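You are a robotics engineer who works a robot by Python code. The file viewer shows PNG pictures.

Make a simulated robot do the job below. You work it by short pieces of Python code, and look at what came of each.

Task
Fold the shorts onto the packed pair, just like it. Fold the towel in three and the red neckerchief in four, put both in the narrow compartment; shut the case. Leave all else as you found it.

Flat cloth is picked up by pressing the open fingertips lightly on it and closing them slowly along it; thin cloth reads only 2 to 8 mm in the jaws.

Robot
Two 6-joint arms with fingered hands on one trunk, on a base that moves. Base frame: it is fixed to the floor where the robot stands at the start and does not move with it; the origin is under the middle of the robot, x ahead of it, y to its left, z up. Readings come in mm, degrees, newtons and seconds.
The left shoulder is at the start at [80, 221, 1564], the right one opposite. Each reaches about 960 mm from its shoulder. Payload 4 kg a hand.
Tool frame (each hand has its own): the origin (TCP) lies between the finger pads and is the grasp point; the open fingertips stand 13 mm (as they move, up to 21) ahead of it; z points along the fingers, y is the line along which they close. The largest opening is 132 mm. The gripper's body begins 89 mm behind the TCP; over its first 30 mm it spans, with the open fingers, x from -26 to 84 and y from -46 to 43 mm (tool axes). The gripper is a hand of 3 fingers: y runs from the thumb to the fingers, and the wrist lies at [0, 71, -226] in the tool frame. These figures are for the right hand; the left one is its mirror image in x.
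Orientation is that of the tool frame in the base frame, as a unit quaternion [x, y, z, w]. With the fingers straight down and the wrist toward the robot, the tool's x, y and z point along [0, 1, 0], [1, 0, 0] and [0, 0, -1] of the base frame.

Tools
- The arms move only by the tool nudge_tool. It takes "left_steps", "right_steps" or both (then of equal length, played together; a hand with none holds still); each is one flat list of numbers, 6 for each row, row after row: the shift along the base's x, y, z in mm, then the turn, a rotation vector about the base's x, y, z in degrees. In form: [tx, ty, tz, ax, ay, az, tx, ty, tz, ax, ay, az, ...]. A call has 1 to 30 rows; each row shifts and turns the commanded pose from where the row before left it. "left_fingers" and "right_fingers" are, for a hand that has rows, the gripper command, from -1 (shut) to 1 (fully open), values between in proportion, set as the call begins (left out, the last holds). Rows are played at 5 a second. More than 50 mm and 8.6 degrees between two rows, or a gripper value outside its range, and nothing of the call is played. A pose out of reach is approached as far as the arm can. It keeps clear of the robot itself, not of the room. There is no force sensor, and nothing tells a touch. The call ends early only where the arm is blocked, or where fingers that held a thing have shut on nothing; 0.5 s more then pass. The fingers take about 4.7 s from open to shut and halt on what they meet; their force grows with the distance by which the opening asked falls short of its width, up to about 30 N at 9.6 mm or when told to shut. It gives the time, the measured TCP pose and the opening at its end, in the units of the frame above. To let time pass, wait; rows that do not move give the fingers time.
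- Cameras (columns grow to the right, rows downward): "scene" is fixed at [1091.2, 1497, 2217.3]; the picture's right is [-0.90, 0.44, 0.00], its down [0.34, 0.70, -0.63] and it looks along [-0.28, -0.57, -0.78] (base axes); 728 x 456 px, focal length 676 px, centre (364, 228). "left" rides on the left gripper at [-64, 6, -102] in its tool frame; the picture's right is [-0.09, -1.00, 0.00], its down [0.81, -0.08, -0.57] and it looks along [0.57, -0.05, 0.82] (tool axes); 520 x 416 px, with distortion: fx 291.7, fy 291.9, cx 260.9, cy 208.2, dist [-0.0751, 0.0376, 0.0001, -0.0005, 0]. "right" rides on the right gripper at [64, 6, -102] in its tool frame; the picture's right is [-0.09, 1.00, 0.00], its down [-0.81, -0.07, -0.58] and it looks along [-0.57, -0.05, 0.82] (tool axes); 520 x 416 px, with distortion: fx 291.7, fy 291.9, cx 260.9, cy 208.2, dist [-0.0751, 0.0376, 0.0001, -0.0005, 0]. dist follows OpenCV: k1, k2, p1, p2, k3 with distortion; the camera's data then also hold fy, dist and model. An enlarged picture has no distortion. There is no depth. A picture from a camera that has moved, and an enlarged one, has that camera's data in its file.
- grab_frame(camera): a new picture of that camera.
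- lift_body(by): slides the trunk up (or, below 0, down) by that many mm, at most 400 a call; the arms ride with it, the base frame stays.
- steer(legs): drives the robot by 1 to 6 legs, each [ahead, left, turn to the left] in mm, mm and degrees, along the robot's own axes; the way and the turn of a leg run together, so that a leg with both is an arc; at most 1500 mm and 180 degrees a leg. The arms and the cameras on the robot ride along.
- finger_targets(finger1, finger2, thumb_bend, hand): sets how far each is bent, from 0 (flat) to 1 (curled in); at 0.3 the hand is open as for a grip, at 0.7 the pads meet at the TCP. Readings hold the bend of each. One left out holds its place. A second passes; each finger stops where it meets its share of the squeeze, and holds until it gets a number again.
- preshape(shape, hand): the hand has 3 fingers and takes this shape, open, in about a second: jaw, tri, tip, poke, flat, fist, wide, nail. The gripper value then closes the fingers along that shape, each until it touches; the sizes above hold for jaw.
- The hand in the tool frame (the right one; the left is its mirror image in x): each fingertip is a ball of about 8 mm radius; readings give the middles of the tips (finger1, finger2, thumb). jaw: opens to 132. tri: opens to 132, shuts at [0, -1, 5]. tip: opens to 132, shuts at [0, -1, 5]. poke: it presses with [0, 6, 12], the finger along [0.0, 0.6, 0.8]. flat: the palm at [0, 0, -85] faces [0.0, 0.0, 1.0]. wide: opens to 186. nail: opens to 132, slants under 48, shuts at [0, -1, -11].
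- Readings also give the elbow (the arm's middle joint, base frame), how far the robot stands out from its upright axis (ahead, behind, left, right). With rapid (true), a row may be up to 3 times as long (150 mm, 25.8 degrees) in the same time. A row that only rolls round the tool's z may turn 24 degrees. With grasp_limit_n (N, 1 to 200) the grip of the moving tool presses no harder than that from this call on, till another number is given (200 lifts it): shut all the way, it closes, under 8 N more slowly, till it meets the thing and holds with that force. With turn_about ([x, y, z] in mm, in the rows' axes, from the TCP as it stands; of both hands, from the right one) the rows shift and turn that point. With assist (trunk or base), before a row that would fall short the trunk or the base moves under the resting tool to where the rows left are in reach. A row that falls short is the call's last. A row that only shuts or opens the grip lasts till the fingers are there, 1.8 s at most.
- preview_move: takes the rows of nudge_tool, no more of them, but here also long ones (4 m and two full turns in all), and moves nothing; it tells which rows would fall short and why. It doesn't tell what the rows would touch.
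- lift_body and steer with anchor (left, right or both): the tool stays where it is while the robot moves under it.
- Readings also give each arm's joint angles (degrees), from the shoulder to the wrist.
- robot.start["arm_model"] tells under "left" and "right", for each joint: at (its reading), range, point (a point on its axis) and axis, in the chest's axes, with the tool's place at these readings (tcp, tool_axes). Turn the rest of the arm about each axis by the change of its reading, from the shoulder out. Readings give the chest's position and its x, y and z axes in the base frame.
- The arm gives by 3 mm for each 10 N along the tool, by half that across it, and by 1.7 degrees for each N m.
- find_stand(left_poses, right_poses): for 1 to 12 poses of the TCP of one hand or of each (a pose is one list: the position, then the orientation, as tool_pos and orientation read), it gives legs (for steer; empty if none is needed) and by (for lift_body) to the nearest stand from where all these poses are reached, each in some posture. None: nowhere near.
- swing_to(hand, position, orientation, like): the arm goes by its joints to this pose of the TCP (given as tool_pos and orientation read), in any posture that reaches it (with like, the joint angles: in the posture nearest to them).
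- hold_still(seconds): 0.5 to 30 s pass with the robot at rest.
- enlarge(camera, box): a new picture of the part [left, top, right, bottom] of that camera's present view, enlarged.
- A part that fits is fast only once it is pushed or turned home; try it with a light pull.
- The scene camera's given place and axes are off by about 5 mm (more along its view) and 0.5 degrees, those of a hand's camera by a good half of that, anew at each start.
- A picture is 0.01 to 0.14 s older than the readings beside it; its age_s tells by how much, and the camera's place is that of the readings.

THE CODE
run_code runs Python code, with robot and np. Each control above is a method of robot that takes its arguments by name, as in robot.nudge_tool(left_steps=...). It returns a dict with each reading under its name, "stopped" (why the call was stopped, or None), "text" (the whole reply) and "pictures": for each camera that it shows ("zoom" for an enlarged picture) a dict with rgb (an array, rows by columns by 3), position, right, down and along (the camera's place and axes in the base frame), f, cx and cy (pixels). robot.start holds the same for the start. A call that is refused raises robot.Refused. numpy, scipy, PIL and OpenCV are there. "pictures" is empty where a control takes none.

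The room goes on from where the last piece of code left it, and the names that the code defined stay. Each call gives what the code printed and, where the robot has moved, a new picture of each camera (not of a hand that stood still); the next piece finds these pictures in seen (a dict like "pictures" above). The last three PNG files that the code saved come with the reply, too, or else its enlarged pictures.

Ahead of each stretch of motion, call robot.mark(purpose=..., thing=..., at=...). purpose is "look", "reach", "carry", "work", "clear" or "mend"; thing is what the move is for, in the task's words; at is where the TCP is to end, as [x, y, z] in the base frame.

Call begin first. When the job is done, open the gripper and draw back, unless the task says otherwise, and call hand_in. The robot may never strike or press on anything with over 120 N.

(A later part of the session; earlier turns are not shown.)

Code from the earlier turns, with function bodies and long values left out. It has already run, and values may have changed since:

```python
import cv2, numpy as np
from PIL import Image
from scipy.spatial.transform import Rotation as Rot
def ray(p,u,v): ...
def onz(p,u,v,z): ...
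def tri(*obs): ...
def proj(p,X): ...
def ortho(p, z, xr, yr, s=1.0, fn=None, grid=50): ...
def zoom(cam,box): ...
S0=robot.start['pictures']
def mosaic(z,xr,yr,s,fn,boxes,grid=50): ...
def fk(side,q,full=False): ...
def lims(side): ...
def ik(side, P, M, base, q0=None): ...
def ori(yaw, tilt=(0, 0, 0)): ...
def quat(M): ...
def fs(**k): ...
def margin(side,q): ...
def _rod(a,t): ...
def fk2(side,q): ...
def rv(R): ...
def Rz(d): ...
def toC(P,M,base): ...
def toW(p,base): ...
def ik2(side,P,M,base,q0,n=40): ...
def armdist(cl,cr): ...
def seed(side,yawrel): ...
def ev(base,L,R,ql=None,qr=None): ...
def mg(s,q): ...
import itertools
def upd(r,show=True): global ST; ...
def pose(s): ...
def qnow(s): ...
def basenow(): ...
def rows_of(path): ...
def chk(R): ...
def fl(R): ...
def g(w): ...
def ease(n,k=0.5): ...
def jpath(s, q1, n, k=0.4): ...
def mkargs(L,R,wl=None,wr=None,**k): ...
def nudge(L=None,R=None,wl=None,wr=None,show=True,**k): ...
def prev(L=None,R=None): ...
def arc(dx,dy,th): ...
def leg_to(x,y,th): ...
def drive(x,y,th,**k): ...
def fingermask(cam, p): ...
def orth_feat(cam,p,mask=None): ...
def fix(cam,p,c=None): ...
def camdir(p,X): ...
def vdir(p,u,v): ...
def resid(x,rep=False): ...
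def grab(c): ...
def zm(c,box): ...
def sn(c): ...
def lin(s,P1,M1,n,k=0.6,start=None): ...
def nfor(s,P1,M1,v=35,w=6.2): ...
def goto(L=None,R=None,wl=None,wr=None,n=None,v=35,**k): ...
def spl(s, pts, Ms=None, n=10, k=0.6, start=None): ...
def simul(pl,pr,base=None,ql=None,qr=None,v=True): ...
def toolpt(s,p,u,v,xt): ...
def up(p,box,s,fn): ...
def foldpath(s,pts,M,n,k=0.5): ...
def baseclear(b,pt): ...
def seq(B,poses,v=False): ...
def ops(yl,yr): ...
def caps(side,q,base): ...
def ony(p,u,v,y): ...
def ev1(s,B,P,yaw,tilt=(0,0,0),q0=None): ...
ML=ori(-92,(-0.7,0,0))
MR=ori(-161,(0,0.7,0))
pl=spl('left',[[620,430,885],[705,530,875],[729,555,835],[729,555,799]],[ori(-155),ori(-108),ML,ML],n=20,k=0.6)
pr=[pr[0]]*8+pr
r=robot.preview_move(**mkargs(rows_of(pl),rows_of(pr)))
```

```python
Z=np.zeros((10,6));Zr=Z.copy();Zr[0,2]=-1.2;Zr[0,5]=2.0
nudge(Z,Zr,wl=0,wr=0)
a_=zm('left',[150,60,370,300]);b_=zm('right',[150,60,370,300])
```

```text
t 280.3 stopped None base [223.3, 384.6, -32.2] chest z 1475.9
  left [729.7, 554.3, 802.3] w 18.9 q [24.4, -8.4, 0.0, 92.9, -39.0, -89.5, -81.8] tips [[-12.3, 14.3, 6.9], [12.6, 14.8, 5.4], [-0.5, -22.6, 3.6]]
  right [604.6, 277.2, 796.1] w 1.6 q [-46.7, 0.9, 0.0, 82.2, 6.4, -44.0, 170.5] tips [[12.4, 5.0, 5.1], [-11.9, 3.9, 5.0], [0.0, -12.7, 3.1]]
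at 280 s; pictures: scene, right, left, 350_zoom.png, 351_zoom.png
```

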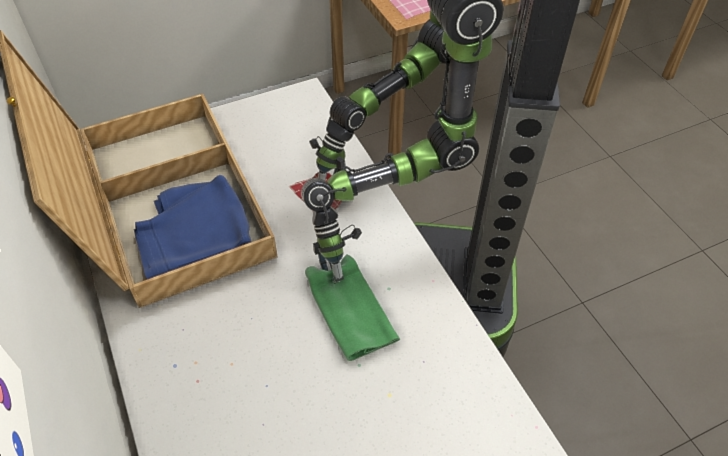

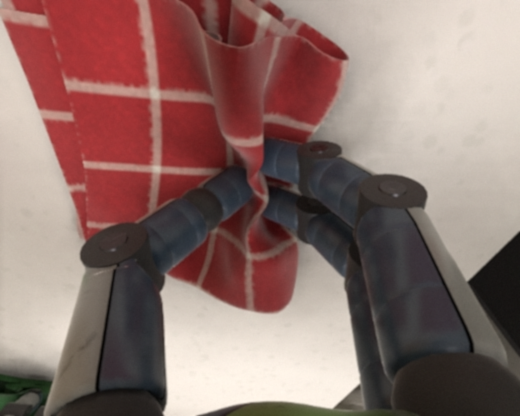

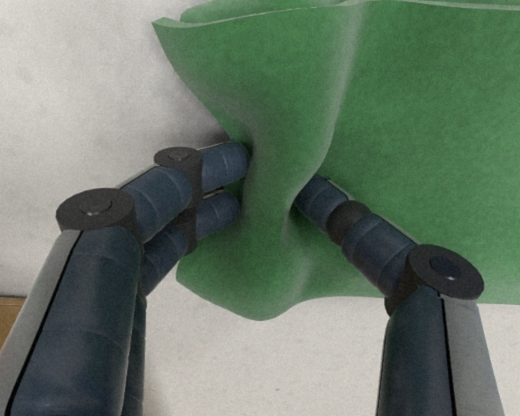

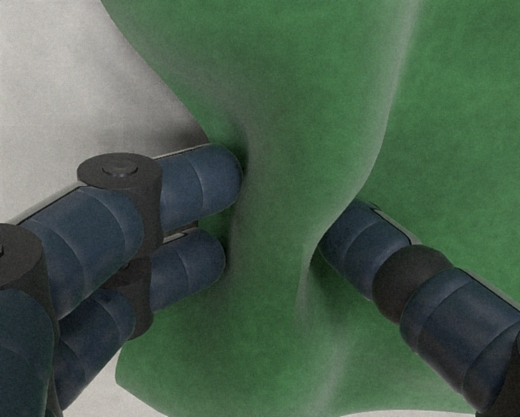

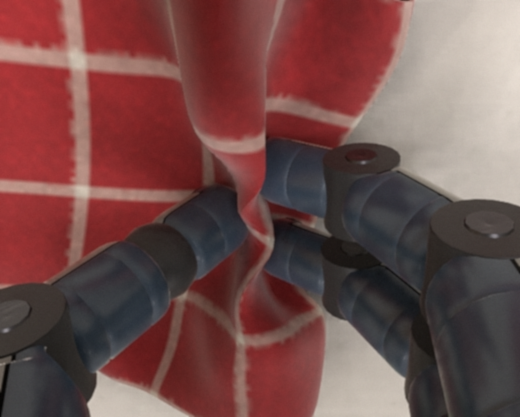

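```python
robot.mark(purpose='carry',thing='towel',at=[930,-58,815])
pl=spl('left',[[730,585,870],[735,605,980],[760,560,1100]],[ori(-94),ori(-104),ori(-130)],n=15,k=0.6)
pr=spl('right',[[622,275,850],[632,250,925],[590,150,985]],[ori(-157),ori(-155),ori(-158)],n=15,k=0.6)
simul(pl,pr);print(chk(rows_of(pl)))
r=robot.preview_move(**mkargs(rows_of(pl),rows_of(pr)));print(r['text'])
if 'every row is in reach' in r['text'] and chk(rows_of(pl))[1]<8.6:
    nudge(rows_of(pl),rows_of(pr))
    c_=zm('scene',[230,80,430,310])
```

```text
err 0.1 gap 157 margins [7. 1.] end q [  28.     0.9  135.8  -33.2 -107.5 -144.5] [-27.2  -1.9 116.8  17.3 -78.8 155.2]
(np.float64(27.469238640804793), np.float64(5.19268278610677))
every row is in reach
left fingertips at the last pose, as now bent (base frame): [[742.0, 559.0, 1091.0], [759.0, 541.0, 1091.0], [774.0, 578.0, 1093.0]]
right fingertips at the last pose, as now bent (base frame): [[589.0, 137.0, 977.0], [581.0, 159.0, 977.0], [601.0, 155.0, 979.0]]
t 284.6 stopped None base [223.3, 384.6, -32.2] chest z 1475.8
  left [759.9, 560.8, 1096.1] w 17.2 q [27.8, 0.3, 0.0, 136.1, -33.1, -107.3, -144.0] tips [[-12.7, 8.9, 4.4], [11.8, 7.8, 3.7], [-0.1, -15.5, 1.3]]
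  right [588.7, 150.0, 982.2] w 1.3 q [-26.8, -2.0, 0.0, 116.8, 17.5, -79.2, 154.5] tips [[12.4, 5.0, 5.1], [-12.2, 4.1, 5.6], [0.0, -12.7, 3.1]]
at 286 s; pictures: scene, right, left, 355_zoom.png
```

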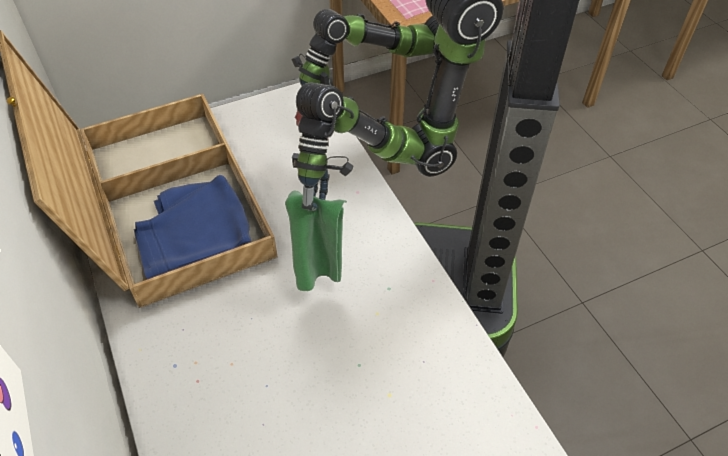

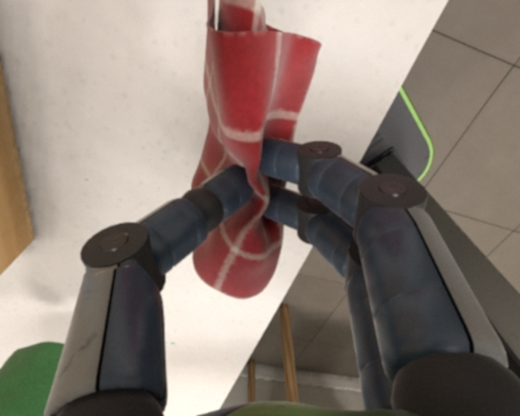

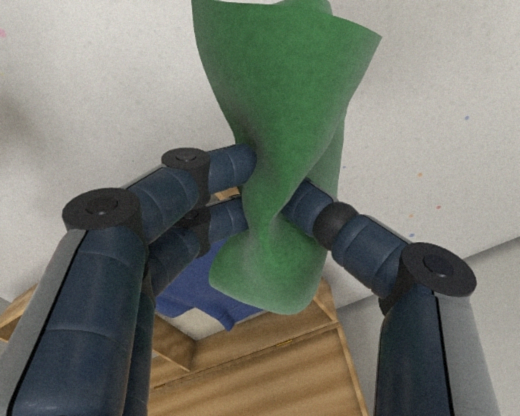

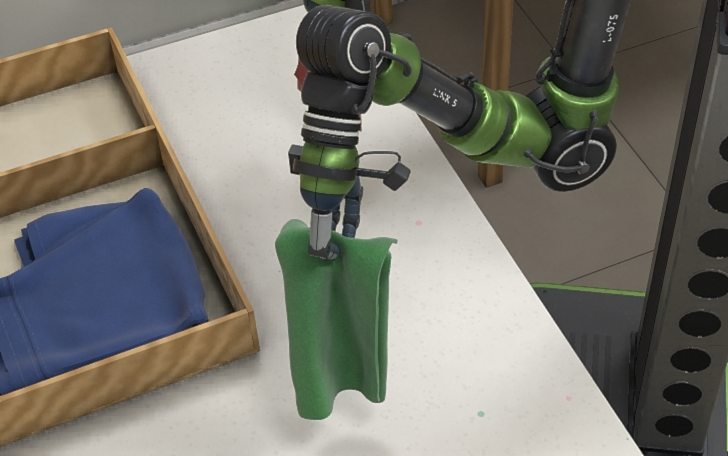

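```python
Bc=(425,200,-20,1479)
ql,qr,e,d=ev(Bc,([1110,-58,1155],-180,(0,-5,0)),([745,-150,1000],-152,(0,0,0)));print(ql,qr,e,d)
pl=jpath('left',ql,22,0.7);pr=jpath('right',qr,22,0.7)
L=rows_of(pl);R=rows_of(pr);print(chk(L),chk(R));simul(pl,pr)
for a_,b_ in list(zip(pl,pr))[::4]:print(a_[0],b_[0])
r=robot.preview_move(**mkargs(L,R));print(r['text'])
```

```text
[ -24.6   47.3   69.8  -30.   -82.9 -141. ] [  9.8  -9.5 127.1  33.  -93.1 131.3] 0.009041171827790514 222.96593234403656
(np.float64(39.52690765512195), np.float64(3.822125902145738)) (np.float64(13.53719505617232), np.float64(0.4117346250673649))
err 0.1 gap 223 margins [ 8. 17.] end q [ -24.6   47.3   69.8  -30.   -82.9 -141. ] [  9.8  -9.5 127.1  33.  -93.1 131.3]
[ 759.9  560.8 1096.1] [588.7 150.  982.2]
[ 806.4  517.1 1092.6] [577.9 123.6 983.6]
[ 871.1  417.7 1093.4] [555.7  81.1 986.3]
[ 908.   272.4 1105.5] [525.1  37.2 990.2]
[ 894.6  121.8 1127.3] [493.1   2.  994.8]
[ 853.5   14.6 1148.5] [468.7 -19.8 998.6]
every row is in reach
left fingertips at the last pose, as now bent (base frame): [[832.0, 1.0, 1151.0], [828.0, -23.0, 1152.0], [853.0, -16.0, 1156.0]]
right fingertips at the last pose, as now bent (base frame): [[462.0, -38.0, 995.0], [455.0, -15.0, 994.0], [475.0, -22.0, 997.0]]
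at 289 s; pictures: scene
```

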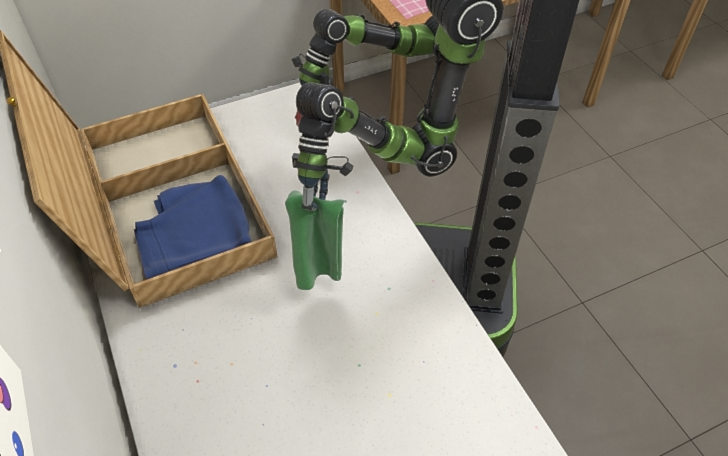

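```python
print(ony(c_,315,418,585),ony(c_,378,403,610))
Pe,Me=pl[-1]
pl=spl('left',[[795,490,1140],[838,290,1160],Pe],[ori(-142,(0,-4,0)),ori(-165,(0,-5,0)),Me],n=22,k=0.7)
L=rows_of(pl);print(chk(L));simul(pl,pr)
r=robot.preview_move(**mkargs(L,R));print(r['text'])
if 'every row is in reach' in r['text']:
    nudge(L,R)
    drive(*Bc[:3])
    c_=zm('scene',[40,20,300,230])
```

```text
[814.7 585.  809.1] [738.5 610.  827.4]
(np.float64(37.84276284820665), np.float64(4.050455488531813))
err 0.1 gap 222 margins [ 6. 17.] end q [ -24.6   47.3   69.8  -30.   -82.9 -141. ] [  9.8  -9.5 127.1  33.  -93.1 131.3]
every row is in reach
left fingertips at the last pose, as now bent (base frame): [[832.0, 1.0, 1151.0], [828.0, -23.0, 1152.0], [853.0, -16.0, 1156.0]]
right fingertips at the last pose, as now bent (base frame): [[462.0, -38.0, 995.0], [455.0, -15.0, 994.0], [475.0, -22.0, 997.0]]
t 294.5 stopped None base [223.3, 384.6, -32.2] chest z 1475.8
  left [838.1, -13.2, 1155.2] w 16.6 q [-24.8, 47.6, 0.0, 70.0, -30.4, -83.4, -140.7] tips [[-12.7, 8.9, 4.4], [11.9, 6.9, 3.6], [0.3, -14.4, 1.1]]
  right [462.2, -25.7, 999.6] w 1.3 q [10.3, -9.5, 0.0, 127.4, 33.2, -93.0, 131.1] tips [[12.4, 5.0, 5.1], [-12.2, 4.1, 5.6], [0.0, -12.7, 3.1]]
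t 297.9 stopped None base [430.0, 202.8, -19.7] chest z 1475.8
  left [1116.7, -54.2, 1155.7] w 16.0 q [-24.8, 47.5, 0.0, 70.2, -30.3, -83.4, -140.9] tips [[-12.0, 9.2, 3.6], [12.0, 8.5, 2.1], [0.3, -14.4, 1.1]]
  right [752.7, -149.3, 999.9] w 1.3 q [10.3, -9.5, 0.0, 127.4, 33.2, -93.0, 131.1] tips [[12.0, 4.6, 4.7], [-12.2, 4.1, 5.6], [0.0, -12.7, 3.1]]
at 299 s; pictures: scene, right, left, 362_zoom.png
```

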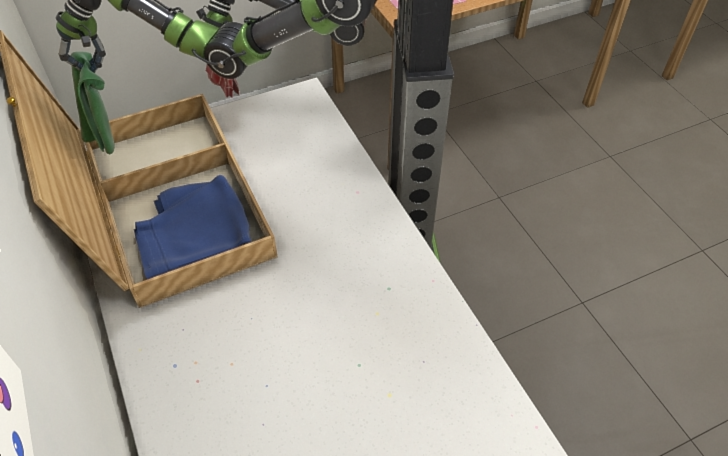

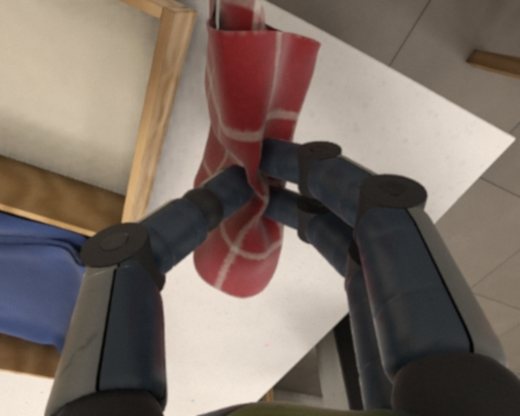

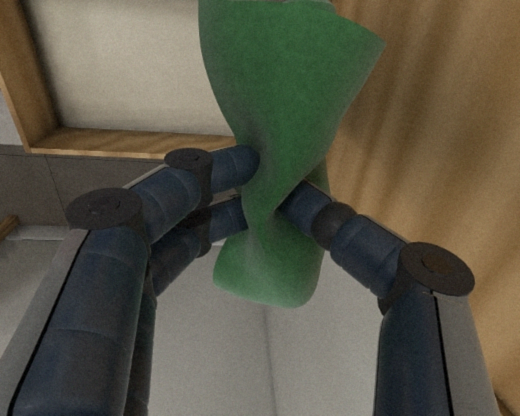

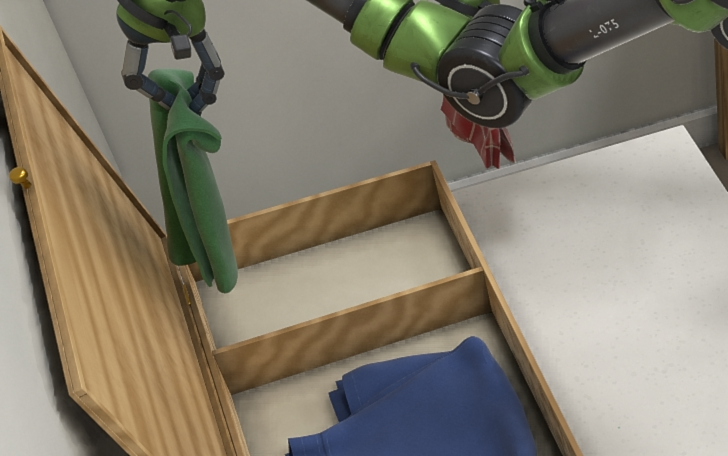

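```python
for uv in [(225,292),(180,264),(205,284)]:
    print(uv,[ony(c_,*uv,y) for y in(10,-20,-60,-100,-120)])
d1=zm('scene',[65,90,145,165])
```

```text
(225, 292) [array([1154.8,   10. ,  915.9]), array([1156. ,  -20. ,  889.6]), array([1157.7,  -60. ,  854.6]), array([1159.4, -100. ,  819.6]), array([1160.2, -120. ,  802. ])]
(180, 264) [array([1190.7,   10. ,  978.5]), array([1192.7,  -20. ,  953.5]), array([1195.3,  -60. ,  920.2]), array([1197.9, -100. ,  886.9]), array([1199.2, -120. ,  870.2])]
(205, 284) [array([1173.1,   10. ,  937.5]), array([1174.7,  -20. ,  911.6]), array([1176.8,  -60. ,  877.2]), array([1179. , -100. ,  842.7]), array([1180.1, -120. ,  825.5])]
at 303 s; pictures: 364_zoom.png
```

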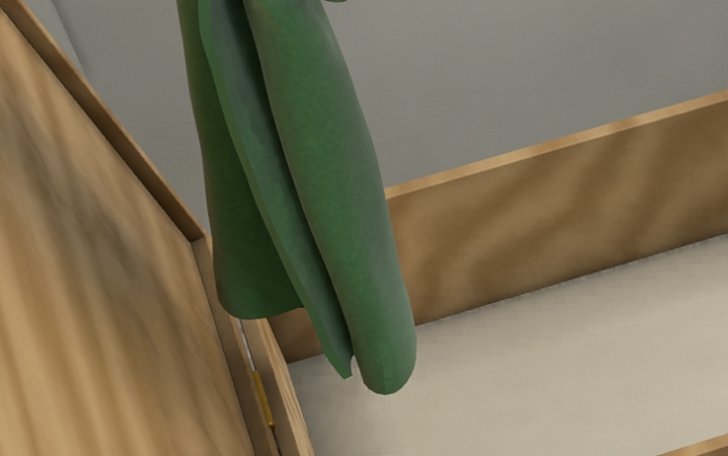

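```python
pl=spl('left',[[1100,-47,1125],[1102,-46,1058],[1075,-50,1012],[1020,-55,950]],[ori(-190,(0,-5,0)),ori(-193,(0,-5,0)),ori(-188,(0,-6,0)),ori(-182,(0,-6,0))],n=16,k=0.6)
simul(pl,None)
nudge(rows_of(pl),None)
c_=zm('scene',[60,70,260,220])
```

```text
err 0.1 gap 109 margins [2.2e+01 1.0e+09] end q [ -31.9   28.4   68.2  -36.3  -67.7 -125.2] [ 10.3  -9.5 127.4  33.2 -93.  131.1]
t 306.4 stopped None base [429.9, 202.8, -19.7] chest z 1475.8
  left [1020.3, -54.9, 949.2] w 15.6 q [-31.9, 27.9, 0.0, 69.3, -36.4, -67.9, -125.5] tips [[-12.0, 9.2, 3.6], [12.0, 8.5, 2.1], [0.3, -14.4, 1.1]]
  right [753.3, -149.8, 999.6] w 1.3 q [10.3, -9.4, 0.0, 127.3, 33.2, -93.0, 131.2] tips [[11.0, 5.4, 4.6], [-12.2, 4.1, 5.6], [0.0, -12.7, 3.1]]
at 307 s; pictures: scene, left, 366_zoom.png
```

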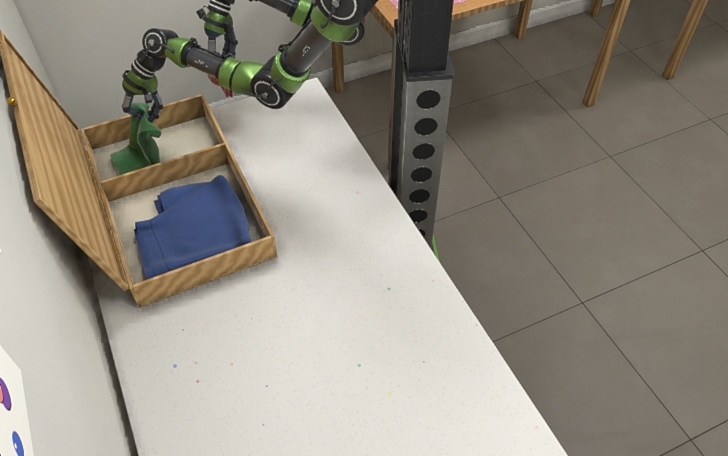

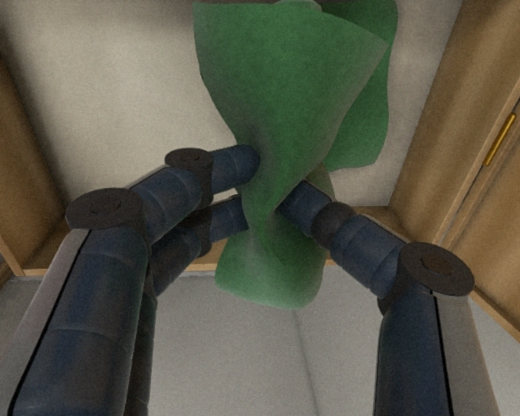

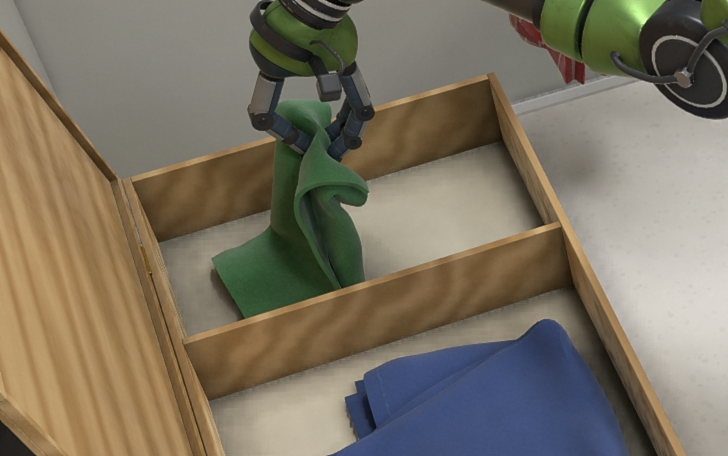

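```python
pL=sn('left');print(onz(pL,375,163,795),onz(pL,397,5,795),onz(c_,211,258,795))
pl=spl('left',[[965,-55,888],[915,-55,826]],ori(-180,(0,0,0)),n=10,k=0.7)
simul(pl,None)
nudge(rows_of(pl),None)
c_=zm('scene',[60,70,260,220])
```

```text
[1157.9 -118.3  795. ] [1137.5   15.   795. ] [1151.  -121.6  795. ]
err 0.1 gap 47 margins [4.e+01 1.e+09] end q [ -39.3   22.7   57.7  -38.   -63.1 -108.6] [ 10.3  -9.4 127.3  33.2 -93.  131.2]
t 311.3 stopped None base [429.9, 202.8, -19.7] chest z 1475.8
  left [914.5, -54.9, 826.7] w 15.0 q [-39.3, 22.0, 0.0, 59.4, -38.0, -63.3, -109.2] tips [[-12.8, 7.8, 5.0], [11.1, 7.5, 3.4], [0.2, -13.7, 1.0]]
  right [753.2, -149.7, 999.6] w 1.3 q [10.3, -9.4, 0.0, 127.2, 33.2, -93.0, 131.2] tips [[11.0, 5.4, 4.6], [-12.2, 4.1, 5.6], [0.0, -12.7, 3.1]]
at 312 s; pictures: scene, left, 369_zoom.png
```

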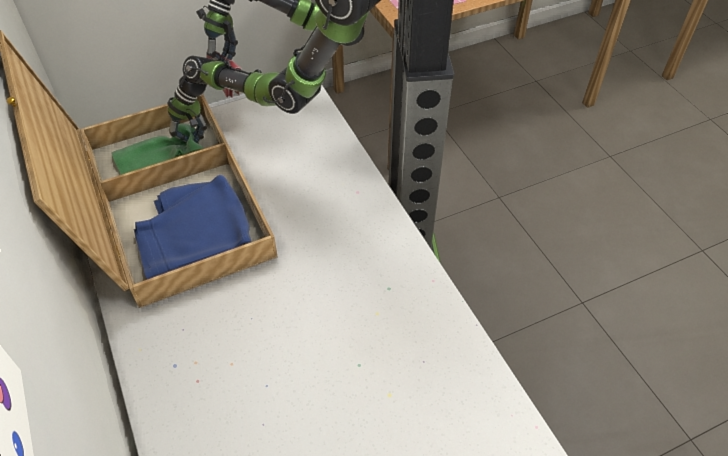

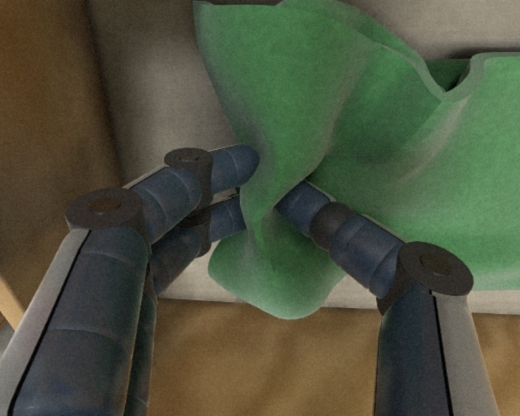

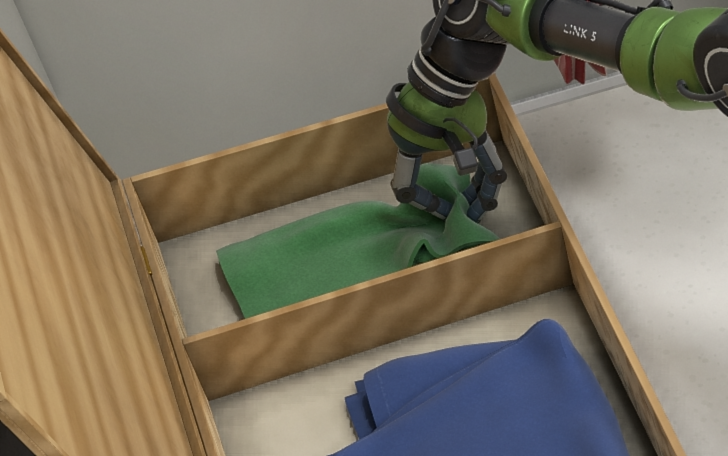

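```python
pl=spl('left',[[916,-55,850],[930,-45,930],[960,40,1010]],ori(-178),n=11,k=0.7);pl=[pl[0]]*4+pl
simul(pl,None)
robot.mark(purpose='clear',thing='towel',at=[960,40,1010])
nudge(rows_of(pl),None,wl=46)
c_=zm('scene',[60,70,260,220])
Image.fromarray(ortho(grab('left'),797,(820,1220),(-200,80),2,None,20)).save('oo.png')
```

```text
err 0.1 gap 47 margins [2.8e+01 1.0e+09] end q [ -28.5   15.5   99.3  -29.6  -87.2 -135.8] [ 10.3  -9.4 127.2  33.2 -93.  131.2]
t 317.2 stopped None base [429.9, 202.8, -19.7] chest z 1475.8
  left [959.9, 40.2, 1009.7] w 44.9 q [-28.5, 15.3, 0.0, 100.0, -29.7, -87.5, -135.7] tips [[-12.2, 29.3, 4.9], [13.2, 30.5, 5.0], [-0.7, -31.9, 4.1]]
  right [753.3, -149.3, 999.7] w 1.3 q [10.3, -9.4, 0.0, 127.2, 33.2, -93.0, 131.2] tips [[11.0, 5.4, 4.6], [-12.2, 4.1, 5.6], [0.0, -12.7, 3.1]]
at 319 s; pictures: scene, left, oo.png
```

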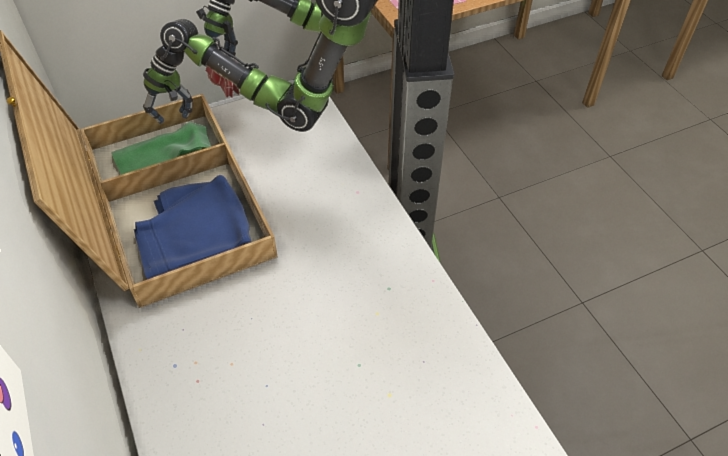

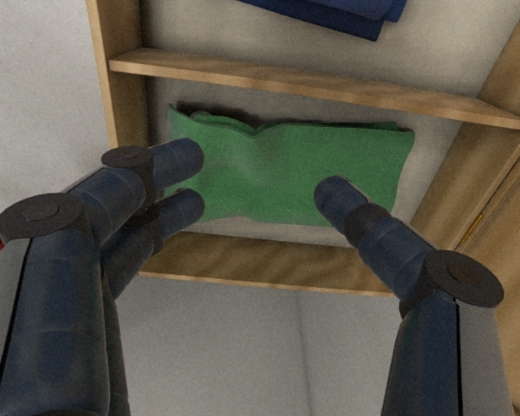

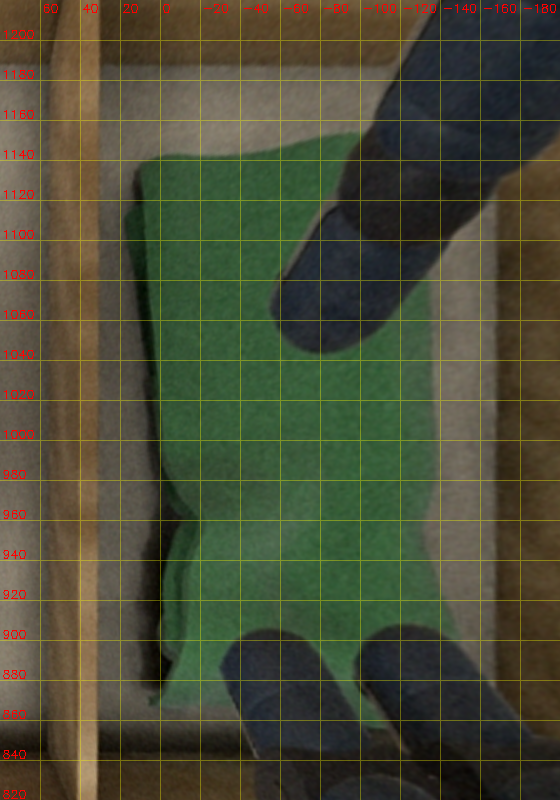

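```python
d1=zm('scene',[105,110,225,190]);a_=zm('left',[150,85,330,230])
print(tri((d1,500,210),(a_,200,100)))
```

```text
(array([931.9,  17.4, 860.7]), [4.8, 4.8])
at 319 s; pictures: 375_zoom.png, 376_zoom.png
```

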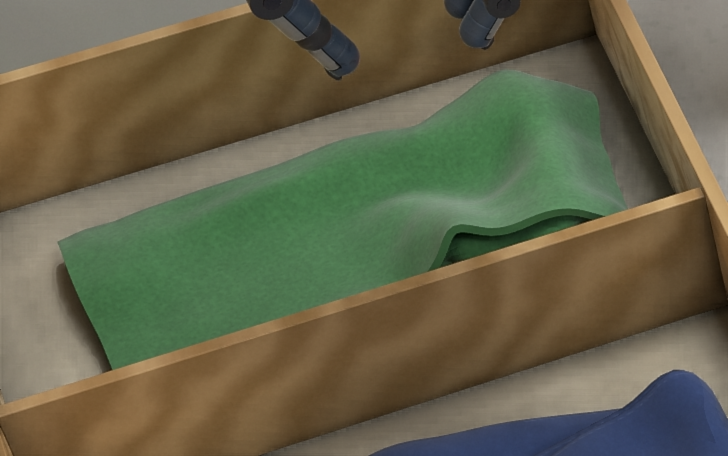

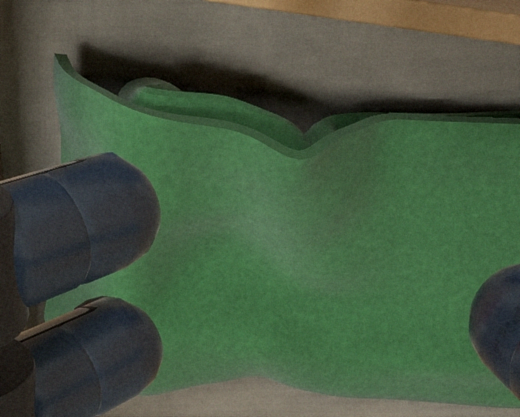

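```python
print(tri((d1,455,227),(a_,300,158)),tri((d1,570,210),(a_,140,113)),tri((d1,58,241),(grab('left'),392,222)))
ML=ori(-180,(0,0.7,0))
pl=spl('left',[[1020,-35,940],[1040,-55,850],[1040,-55,808]],ML,n=10,k=0.8)
pl+=lin('left',[1068,-55,808],None,5,start=pl[-1])[1:]
simul(pl,None)
```

```text
(array([958.9,  -6.4, 836.7]), [0.8, 0.8]) (array([902.3,  -0.9, 829.1]), [1.6, 1.6]) (array([1143.1,  -95.8,  825.4]), [0.1, 0.1])
err 36.0 gap 135 margins [-1.e+00  1.e+09] end q [ -26.5   43.1   22.   -37.3  -42.2 -112.2] [ 10.3  -9.4 127.2  33.2 -93.  131.2]
at 319 s; pictures: none, as the robot has not moved
```

```python
ML=ori(-186,(0,-20,0))
pl=spl('left',[[1005,-25,945],[1025,-52,860],[1026,-54,810.5]],ML,n=11,k=0.8)
ql,_=simul(pl,None)
pl2=lin('left',[1056,-54,810.5],None,5,start=pl[-1]);simul(pl2,None,None,ql)
robot.mark(purpose='mend',thing='towel',at=[1056,-54,811])
nudge(rows_of(pl),None,wl=10)
```

```text
err 0.1 gap 84 margins [1.4e+01 1.0e+09] end q [-35.2  32.4  31.9 -72.1 -44.5 -85.3] [ 10.3  -9.4 127.2  33.2 -93.  131.2]
err 2.4 gap 85 margins [-6.e+00  1.e+09] end q [-32.6  42.7  12.1 -83.2 -39.9 -72.2] [ 10.3  -9.4 127.2  33.2 -93.  131.2]
t 322.0 stopped None base [429.9, 202.8, -19.7] chest z 1475.9
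  left [1025.8, -54.9, 812.5] w 10.7 q [-35.2, 31.6, 0.0, 34.1, -70.9, -44.9, -87.2] tips [[-11.4, 11.8, 5.2], [11.8, 10.8, 4.3], [0.2, -13.7, 4.1]]
  right [752.6, -149.4, 999.8] w 1.3 q [10.3, -9.4, 0.0, 127.2, 33.2, -93.0, 131.1] tips [[11.0, 5.4, 4.6], [-12.2, 4.1, 5.6], [0.0, -12.7, 3.1]]
at 322 s; pictures: scene, left
```

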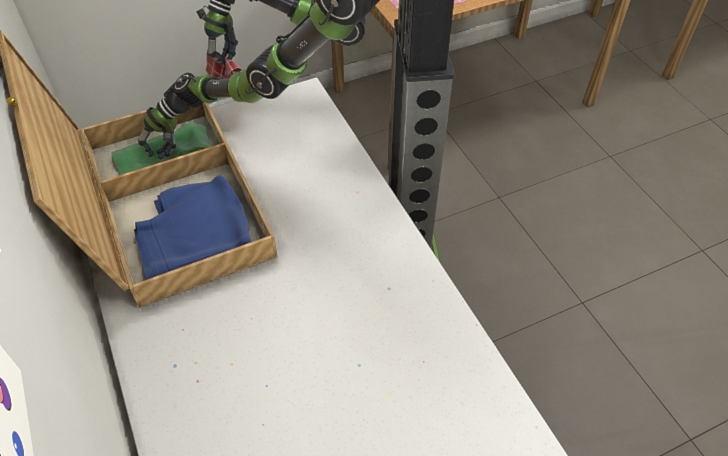

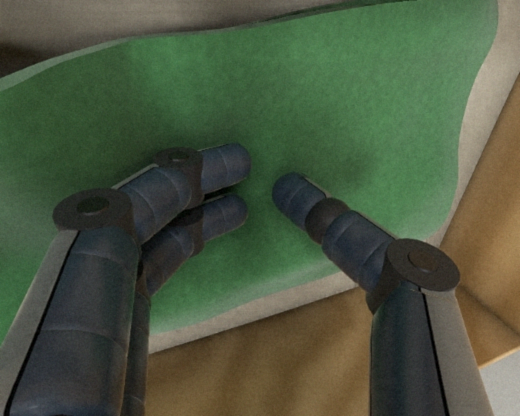

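```python
Rw=np.zeros((6,6));Rw[:,0]=[3,5,7,7,5,2];Rw[:,4]=-1.4;Rw[:,2]=0.2
r=robot.preview_move(**mkargs(Rw,None));print(r['text'])
if 'every row is in reach' in r['text']:
    nudge(Rw,None)
    d1=zm('scene',[105,110,225,190])
```

```text
every row is in reach
left fingertips at the last pose, as now bent (base frame): [[1047.0, -41.0, 802.0], [1045.0, -65.0, 800.0], [1069.0, -56.0, 815.0]]
t 328.4 stopped None base [429.9, 202.8, -19.7] chest z 1475.7
  left [1052.4, -57.1, 815.1] w 10.7 q [-35.0, 41.8, 0.0, 10.3, -95.7, -45.6, -60.5] tips [[-12.2, 12.9, 5.2], [11.4, 13.0, 6.5], [0.2, -13.7, 4.1]]
  right [752.8, -149.8, 999.8] w 1.3 q [10.3, -9.3, 0.0, 127.2, 33.2, -93.0, 131.2] tips [[11.0, 5.4, 4.6], [-12.2, 4.1, 5.6], [0.0, -12.7, 3.1]]
at 329 s; pictures: scene, left, 382_zoom.png
```

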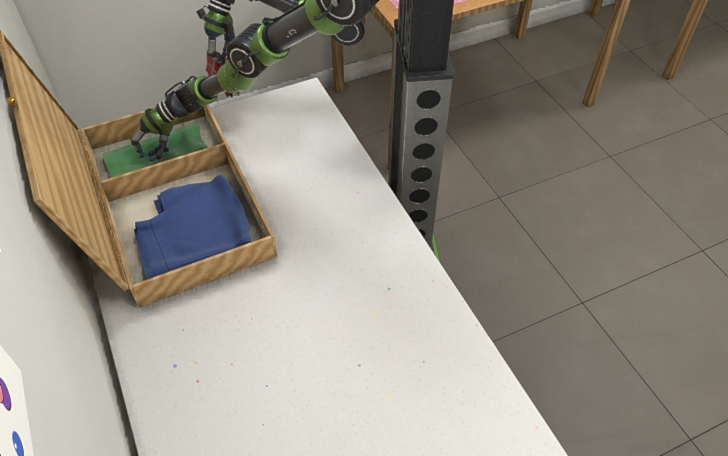

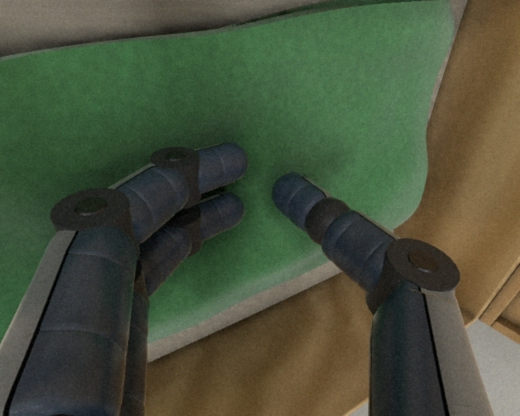

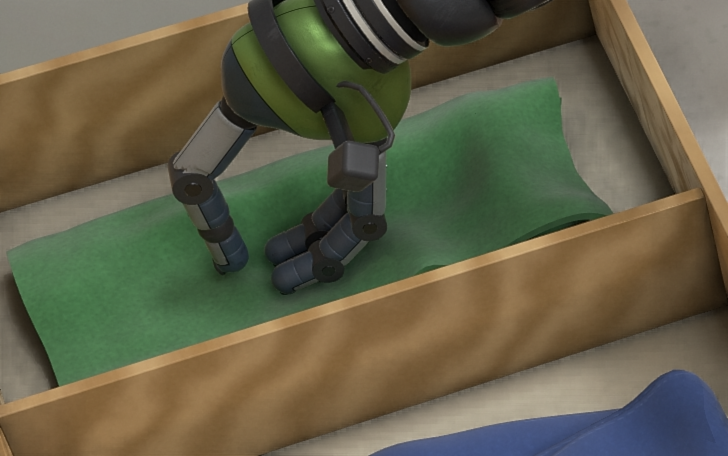

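```python
b=basenow()
H=np.array([1203,129,870.]);K0=np.array([1291,129,1243.])
def knobat(a,H=H,K0=K0):  # a: degrees closed from the open position
    return H+Rot.from_euler('y',-a,degrees=True).apply(K0-H)
for t0,t1 in ((30,60),(35,70),(25,80)):
    q=seed('left',-90-b[2]);print(t0,t1)
    for a in (0,20,40,60,80,104):
        t=t0+(t1-t0)*a/104
        q,e=ik2('left',knobat(a),ori(-90,(0,-t,0)),b,q);p,m,pts,_=fk2('left',q);print('  ',a,knobat(a),q,round(e,1),toW(pts[2],b))
```

```text
30 60
   0 [1291.  129. 1243.] [  -8.8   62.8   50.1  -50.2 -103.4  -67.1] 0.0 [ 888.6  215.6 1339.6]
   20 [1158.1  129.  1250.6] [ -16.3   42.    91.9  -60.8 -116.4  -78.4] 0.0 [ 806.1  218.8 1223.5]
   40 [1030.7  129.  1212.3] [ -27.5   24.1  114.4  -70.6 -121.   -76.4] 0.0 [ 708.3  245.3 1149.7]
   60 [ 924.   129.  1132.7] [ -41.6    5.8  121.7  -73.7 -123.4  -57.7] 0.0 [ 617.3  316.5 1107.1]
   80 [ 850.9  129.  1021.4] [ -54.8   -6.2  112.1  -67.3 -124.5  -27. ] 0.0 [ 580.3  385.3 1099.3]
   104 [819.8 129.  865.1] [ -62.7   -5.    80.6  -55.5 -116.     9.6] 0.0 [ 581.7  377.5 1099.3]
35 70
   0 [1291.  129. 1243.] [  -9.5   58.8   56.4  -52.4 -101.9  -65.7] 0.0 [ 877.6  217.  1315.7]
   20 [1158.1  129.  1250.6] [ -17.5   38.8   95.1  -62.7 -112.7  -74.7] 0.0 [ 791.4  223.  1208.4]
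   40 [1030.7  129.  1212.3] [ -29.4   20.6  116.1  -72.5 -116.5  -70.3] 0.0 [ 690.5  256.5 1138.8]
   60 [ 924.   129.  1132.7] [ -44.3    2.6  120.9  -76.8 -119.7  -49.7] 0.0 [ 605.1  333.2 1103.4]
   80 [ 850.9  129.  1021.4] [ -58.    -7.4  108.4  -71.7 -123.   -18.6] 0.0 [ 578.6  393.4 1099.4]
   104 [819.8 129.  865.1] [ -65.7   -2.8   71.9  -59.4 -116.7   20.2] 0.0 [ 582.5  363.3 1099.8]
25 80
   0 [1291.  129. 1243.] [  -8.1   67.5   41.9  -47.9 -104.2  -67.7] 0.0 [ 899.4  214.7 1368.7]
   20 [1158.1  129.  1250.6] [ -16.3   42.1   91.8  -60.8 -116.5  -78.5] 0.0 [ 806.6  218.7 1224. ]
   40 [1030.7  129.  1212.3] [ -28.8   21.7  115.6  -71.8 -118.   -72.4] 0.0 [ 696.3  252.6 1142.3]
   60 [ 924.   129.  1132.7] [ -44.8    2.1  120.7  -77.5 -119.   -48.1] 0.0 [ 603.1  336.4 1102.9]
   80 [ 850.9  129.  1021.4] [ -59.5   -7.9  105.6  -74.4 -122.4  -13.5] 0.0 [ 578.4  396.2 1099.5]
   104 [819.8 129.  865.1] [ -67.5    0.8   60.5  -62.5 -117.8   31.7] 0.0 [ 583.1  339.9 1101.8]
at 329 s; pictures: none, as the robot has not moved
```

```python
for t0,t1 in ((20,60),(25,75),(15,85)):
    q=np.array([0,50,60,30,-60,90.]);print(t0,t1)
    for a in (0,20,40,60,80,92,104):
        t=t0+(t1-t0)*a/104
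        q,e=ik2('left',knobat(a),ori(90,(0,-t,0)),b,q);p,m,pts,_=fk2('left',q);print('  ',a,knobat(a),q,round(e,1),toW(pts[2],b),toW(pts[4],b))
```

```text
20 60
   0 [1291.  129. 1243.] [  3.6  59.6  59.5  33.  -88.7 107.3] 0.0 [ 909.5  287.7 1320.5] [1213.7  199.6 1455.1]
   20 [1158.1  129.  1250.6] [  -1.5   38.5  102.6   28.6 -100.2  116.8] 0.0 [ 826.2  287.7 1207.3] [1053.2  199.6 1450.4]
   40 [1030.7  129.  1212.3] [-10.1  17.5 129.2  19.9 -97.9 118.4] 0.0 [ 710.4  308.6 1130.5] [ 899.9  199.6 1396.3]
   60 [ 924.   129.  1132.7] [-24.4  -8.6 139.9   5.8 -75.7 119.3] 0.0 [ 567.7  395.7 1099.7] [ 769.7  199.6 1297.6]
   80 [ 850.9  129.  1021.4] [-42.8 -26.8 129.7 -19.1 -44.5 139.2] 0.0 [ 518.5  502.9 1124.1] [ 676.   199.6 1164.1]
   92 [827.2 129.  944.9] [-52.1 -28.7 115.6 -45.2 -34.  166.1] 0.1 [ 535.   522.2 1128.7] [ 641.3  199.7 1073. ]
   104 [819.8 129.  865.1] [-57.1 -25.2  97.  -76.1 -30.9 198.2] 0.0 [ 552.3  504.5 1120.4] [624.3 199.7 977.9]
25 75
   0 [1291.  129. 1243.] [  3.1  55.9  65.9  31.6 -87.1 105.9] 0.0 [ 898.3  288.2 1298.4] [1195.5  199.6 1447.6]
   20 [1158.1  129.  1250.6] [ -2.5  34.7 107.1  25.7 -95.7 112.9] 0.0 [ 807.2  290.5 1190.2] [1029.8  199.6 1436.3]
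   40 [1030.7  129.  1212.3] [-12.4  12.  132.3  15.2 -89.2 113. ] 0.1 [ 678.6  321.7 1117.7] [ 873.1  199.6 1374. ]
   60 [ 924.   129.  1132.7] [-29.  -14.9 139.2  -2.6 -61.3 117.6] 0.0 [ 541.4  427.8 1103.9] [ 741.7  199.6 1265.8]
   80 [ 850.9  129.  1021.4] [-49.9 -29.  124.  -45.1 -36.2 156.6] 0.1 [ 529.1  522.2 1129.5] [ 648.9  199.7 1122.2]
   92 [827.2 129.  944.9] [-59.5 -27.9 107.  -78.  -36.5 190.8] 0.0 [ 554.2  522.4 1126.9] [ 616.1  199.7 1024.8]
   104 [819.8 129.  865.1] [ -64.   -21.6   84.4 -102.8  -42.9  217.6] 0.0 [ 569.6  484.9 1113.4] [601.8 199.7 923.5]
15 85
   0 [1291.  129. 1243.] [  4.   63.8  51.9  34.4 -89.7 108.3] 0.0 [ 920.3  287.4 1345.9] [1232.5  199.6 1461. ]
   20 [1158.1  129.  1250.6] [ -1.6  38.1 103.1  28.2 -99.7 116.4] 0.0 [ 824.1  288.  1205.3] [1050.5  199.6 1449. ]
   40 [1030.7  129.  1212.3] [-11.8  13.5 131.6  16.4 -91.6 114.4] 0.0 [ 687.1  317.9 1120.8] [ 879.8  199.6 1380.2]
   60 [ 924.   129.  1132.7] [-29.6 -15.8 138.9  -3.9 -59.2 117.6] 0.0 [ 538.4  432.3 1104.8] [ 738.2  199.6 1260.9]
   80 [ 850.9  129.  1021.4] [-52.3 -29.3 121.  -57.8 -34.6 165.7] 0.0 [ 534.4  525.9 1130.3] [ 640.4  199.6 1102.8]
   92 [827.2 129.  944.9] [-62.2 -26.7 101.1 -92.6 -40.4 200.7] 0.0 [ 561.9  515.9 1123.9] [607.3 199.7 995.9]
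   104 [819.8 129.  865.1] [ -66.1  -17.8   73.8 -115.   -52.   224.4] 0.0 [ 575.2  461.3 1107.5] [595.  199.7 884.7]
at 329 s; pictures: none, as the robot has not moved
```

```python
def lidtest(s,yaw,B,t0,t1,v=False):
    sg=1 if s=='left' else -1
    q=np.array([0,50,60,30*np.sign(yaw)*sg,-70,yaw*sg*1.0]);M=1e9
    for a in (0,20,40,60,80,92,104):
        t=t0+(t1-t0)*a/104
        q,e=ik2(s,knobat(a),ori(yaw,(0,-t,0)),B,q)
        if e>1:return -99
        M=min(M,mg(s,q),q[1]+25,abs(q[4])-10)
        if v:print(a,q)
    return M
res=[]
for (s,yaw),th,bx,by,(t0,t1) in itertools.product((('left',90),('left',-90),('right',-90),('right',90)),(-30,-20,-10,0,10,20),(340,380,420),(160,200,280,360),((25,60),(25,75))):
    B=(bx,by,th,1479)
    if baseclear(B,(495,-178))<55:continue
    M=lidtest(s,yaw,B,t0,t1);res.append((round(M,1),s,yaw,B,t0,t1))
res.sort(key=lambda r:-r[0])
for k in (('left',90),('left',-90),('right',-90),('right',90)):
    for r in [r for r in res if r[1:3]==k][:5]:print(r)
```

```text
(np.float64(-0.5), 'left', 90, (380, 160, -10, 1479), 25, 60)
(np.float64(-2.4), 'left', 90, (420, 160, 0, 1479), 25, 60)
(np.float64(-4.8), 'left', 90, (340, 160, -20, 1479), 25, 60)
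(np.float64(-8.3), 'left', 90, (340, 160, -30, 1479), 25, 60)
(np.float64(-9.5), 'left', 90, (340, 200, -30, 1479), 25, 60)
(np.float64(-3.0), 'left', -90, (380, 200, -30, 1479), 25, 75)
(np.float64(-5.6), 'left', -90, (380, 200, -30, 1479), 25, 60)
(np.float64(-6.2), 'left', -90, (420, 200, -20, 1479), 25, 75)
(np.float64(-8.4), 'left', -90, (420, 200, -20, 1479), 25, 60)
(np.float64(-9.9), 'left', -90, (420, 200, -30, 1479), 25, 75)
(np.float64(-3.8), 'right', -90, (340, 360, 20, 1479), 25, 60)
(np.float64(-4.8), 'right', -90, (340, 360, 20, 1479), 25, 75)
(np.float64(-6.5), 'right', -90, (380, 160, 10, 1479), 25, 60)
(np.float64(-6.6), 'right', -90, (420, 160, 0, 1479), 25, 60)
(np.float64(-6.8), 'right', -90, (380, 360, 10, 1479), 25, 60)
(np.float64(4.0), 'right', 90, (380, 160, 20, 1479), 25, 75)
(np.float64(2.4), 'right', 90, (420, 160, 10, 1479), 25, 75)
(np.float64(1.6), 'right', 90, (420, 200, 10, 1479), 25, 75)
(np.float64(0.0), 'right', 90, (420, 200, 10, 1479), 25, 60)
(np.float64(-0.3), 'right', 90, (380, 160, 20, 1479), 25, 60)
at 329 s; pictures: none, as the robot has not moved
```

```python
def lidrun(s,yaw,Bs,t0,t1,asw,q=None,v=True):
    q=np.array([0,50,60,-40,-70,-100.]) if q is None else q
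    for a,B in [(a,Bs[0]) for a in (0,20,40,60,80,92,104) if a<asw]+[(asw,Bs[0]),(asw,Bs[1])]+[(a,Bs[1]) for a in (0,20,40,60,80,92,104) if a>asw]:
        t=np.interp(a,[0,25,104],[t0,t0+5,t1])
        q,e=ik2(s,knobat(a),ori(yaw,(0,-t,0)),B,q);p,m,pts,_=fk2(s,q)
        print('  ',a,round(t),q,round(e,1),round(mg(s,q)),'wrist',toW(pts[4],B))
for yaw in(-115,-135):
    print(yaw);lidrun('left',yaw,[b,(230,200,-20,1479)],22,72,45)
print('no step');lidrun('left',-125,[b,b],22,62,45)
```

```text
-115
   0 22 [ -8.3  62.4  51.4 -50.2 -93.6 -92.4] 0.1 21 wrist [1178.8   64.9 1441. ]
   20 26 [ -15.4   42.7   91.7  -58.1 -107.5 -103.7] 0.0 7 wrist [1032.4   64.9 1440.4]
   40 36 [ -27.5   22.8  116.1  -69.8 -109.6  -99.3] 0.0 5 wrist [ 875.2   64.9 1378.6]
   45 38 [ -31.3   17.3  119.6  -72.7 -109.3  -95.2] 0.0 6 wrist [ 838.    64.9 1354.3]
   45 38 [-14.6  35.6  88.2 -60.6 -92.6 -88.2] 0.0 22 wrist [ 838.    64.9 1354.3]
   60 47 [-21.4  18.9  99.6 -68.3 -90.2 -76. ] 0.0 25 wrist [ 738.7   64.9 1265. ]
   80 58 [-30.3   4.1  93.6 -79.7 -88.  -46.8] 0.0 27 wrist [ 643.2   64.9 1114.5]
   92 65 [-34.1   2.8  78.  -85.7 -89.2 -25.4] 0.0 26 wrist [ 609.8   64.9 1012.6]
   104 72 [-35.8  10.6  48.3 -90.2 -91.8   0.5] 0.1 23 wrist [595.9  65.  906.5]
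-135
   0 22 [  -8.    57.1   61.   -47.4  -83.6 -111.2] 0.0 31 wrist [1160.2   78.9 1433.5]
   20 26 [ -15.3   39.2   97.1  -53.5  -96.6 -119.6] 0.0 18 wrist [1014.3   78.9 1431.5]
   40 36 [ -27.8   19.   119.7  -66.2  -97.4 -113.6] 0.0 18 wrist [ 858.8   78.9 1366.9]
   45 38 [ -31.8   13.5  122.7  -70.1  -96.9 -109.1] 0.0 18 wrist [ 822.2   78.9 1341.8]
   45 38 [ -14.3   31.8   92.6  -59.   -80.  -104.3] 0.0 35 wrist [ 822.2   78.9 1341.8]
   60 47 [-21.2  15.3 102.2 -69.9 -77.  -90.3] 0.0 38 wrist [ 725.    78.9 1250.3]
   80 58 [-30.2   1.4  94.  -87.8 -77.3 -58.8] 0.1 38 wrist [ 632.6   79.  1097.4]
   92 65 [-33.9   1.1  76.8 -96.9 -82.3 -37.1] 0.0 33 wrist [601.4  79.  994.3]
   104 72 [ -35.4   10.8   43.9 -103.1  -90.8  -10.9] 0.0 24 wrist [589.7  79.  887.3]
no step
   0 22 [  -8.2   59.6   56.5  -49.4  -88.6 -101.8] 0.0 26 wrist [1168.9   71.  1437.1]
   20 26 [ -15.5   40.9   94.4  -56.3 -101.9 -111.6] 0.0 13 wrist [1022.8   71.  1435.7]
   40 34 [ -27.2   21.9  117.3  -67.5 -104.8 -107.9] 0.0 10 wrist [ 871.9   71.  1377.7]
   45 36 [ -30.9   16.7  120.7  -70.4 -104.7 -104.3] 0.0 10 wrist [ 836.5   71.  1355.1]
   45 36 [ -30.9   16.7  120.7  -70.4 -104.7 -104.3] 0.0 10 wrist [ 836.5   71.  1355.1]
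   60 43 [ -43.     2.   123.6  -78.2 -105.7  -87.4] 0.0 9 wrist [ 741.7   71.  1271.7]
   80 51 [ -57.9   -9.4  110.8  -82.5 -111.6  -57.4] 0.1 3 wrist [ 649.4   71.  1130.7]
   92 57 [ -63.9   -9.5   94.9  -80.6 -114.7  -38.4] 0.0 0 wrist [ 616.3   71.1 1035. ]
   104 62 [ -66.6   -4.3   72.1  -76.5 -115.   -18.1] 0.0 0 wrist [601.5  71.1 935.3]
at 329 s; pictures: none, as the robot has not moved
```

```python
b=basenow()
Mk=ori(-138,(0,-25,0));Pk=K0-Mk[:,2]*120
pl=spl('left',[[1040,-48,880],[1055,10,1030],[1140,100,1240],Pk],[ori(-184,(0,-26,0)),ori(-172,(0,-24,0)),ori(-152,(0,-24,0)),Mk],n=22,k=0.6)
pr=spl('right',[[850,-125,1030],[980,-80,1020],[1070,-62,985]],ori(-170),n=14,k=0.7);pr=[pr[0]]*8+pr
simul(pl,pr);print(chk(rows_of(pl)),chk(rows_of(pr)))
r=robot.preview_move(**mkargs(rows_of(pl),rows_of(pr)));print(r['text'])
if 'every row is in reach' in r['text'] and chk(rows_of(pl))[0]<50:
    robot.mark(purpose='carry',thing='red neckerchief',at=[990,-60,825])
    nudge(rows_of(pl),rows_of(pr),wl=48)
    c_=zm('scene',[60,40,260,210])
```

```text
err 946.7 gap 80 margins [-462.    8.] end q [-10.5 417.8  79.1 -48.9 -93.6 595.2] [-15.5  31.4  70.5  10.2 -63.3 164.5]
(np.float64(37.623395170905034), np.float64(3.0238673899581925)) (np.float64(33.10318510039686), np.float64(1.741194100702))
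every row is in reach
left fingertips at the last pose, as now bent (base frame): [[1227.0, 132.0, 1337.0], [1242.0, 114.0, 1344.0], [1253.0, 141.0, 1350.0]]
right fingertips at the last pose, as now bent (base frame): [[1067.0, -74.0, 980.0], [1064.0, -51.0, 979.0], [1083.0, -59.0, 982.0]]
t 334.6 stopped None base [429.9, 202.8, -19.7] chest z 1475.9
  left [1241.7, 132.6, 1348.9] w 48.8 q [-10.3, 57.4, 0.0, 80.5, -48.9, -94.0, -126.0] tips [[-12.9, 32.3, 4.4], [11.6, 31.3, 4.8], [-0.4, -32.3, 4.0]]
  right [1070.2, -60.8, 985.3] w 1.3 q [-15.8, 30.6, 0.0, 72.4, 9.9, -63.9, 164.7] tips [[11.0, 5.4, 4.6], [-12.2, 4.1, 5.6], [0.0, -12.7, 3.1]]
at 335 s; pictures: scene, right, left, 386_zoom.png
```

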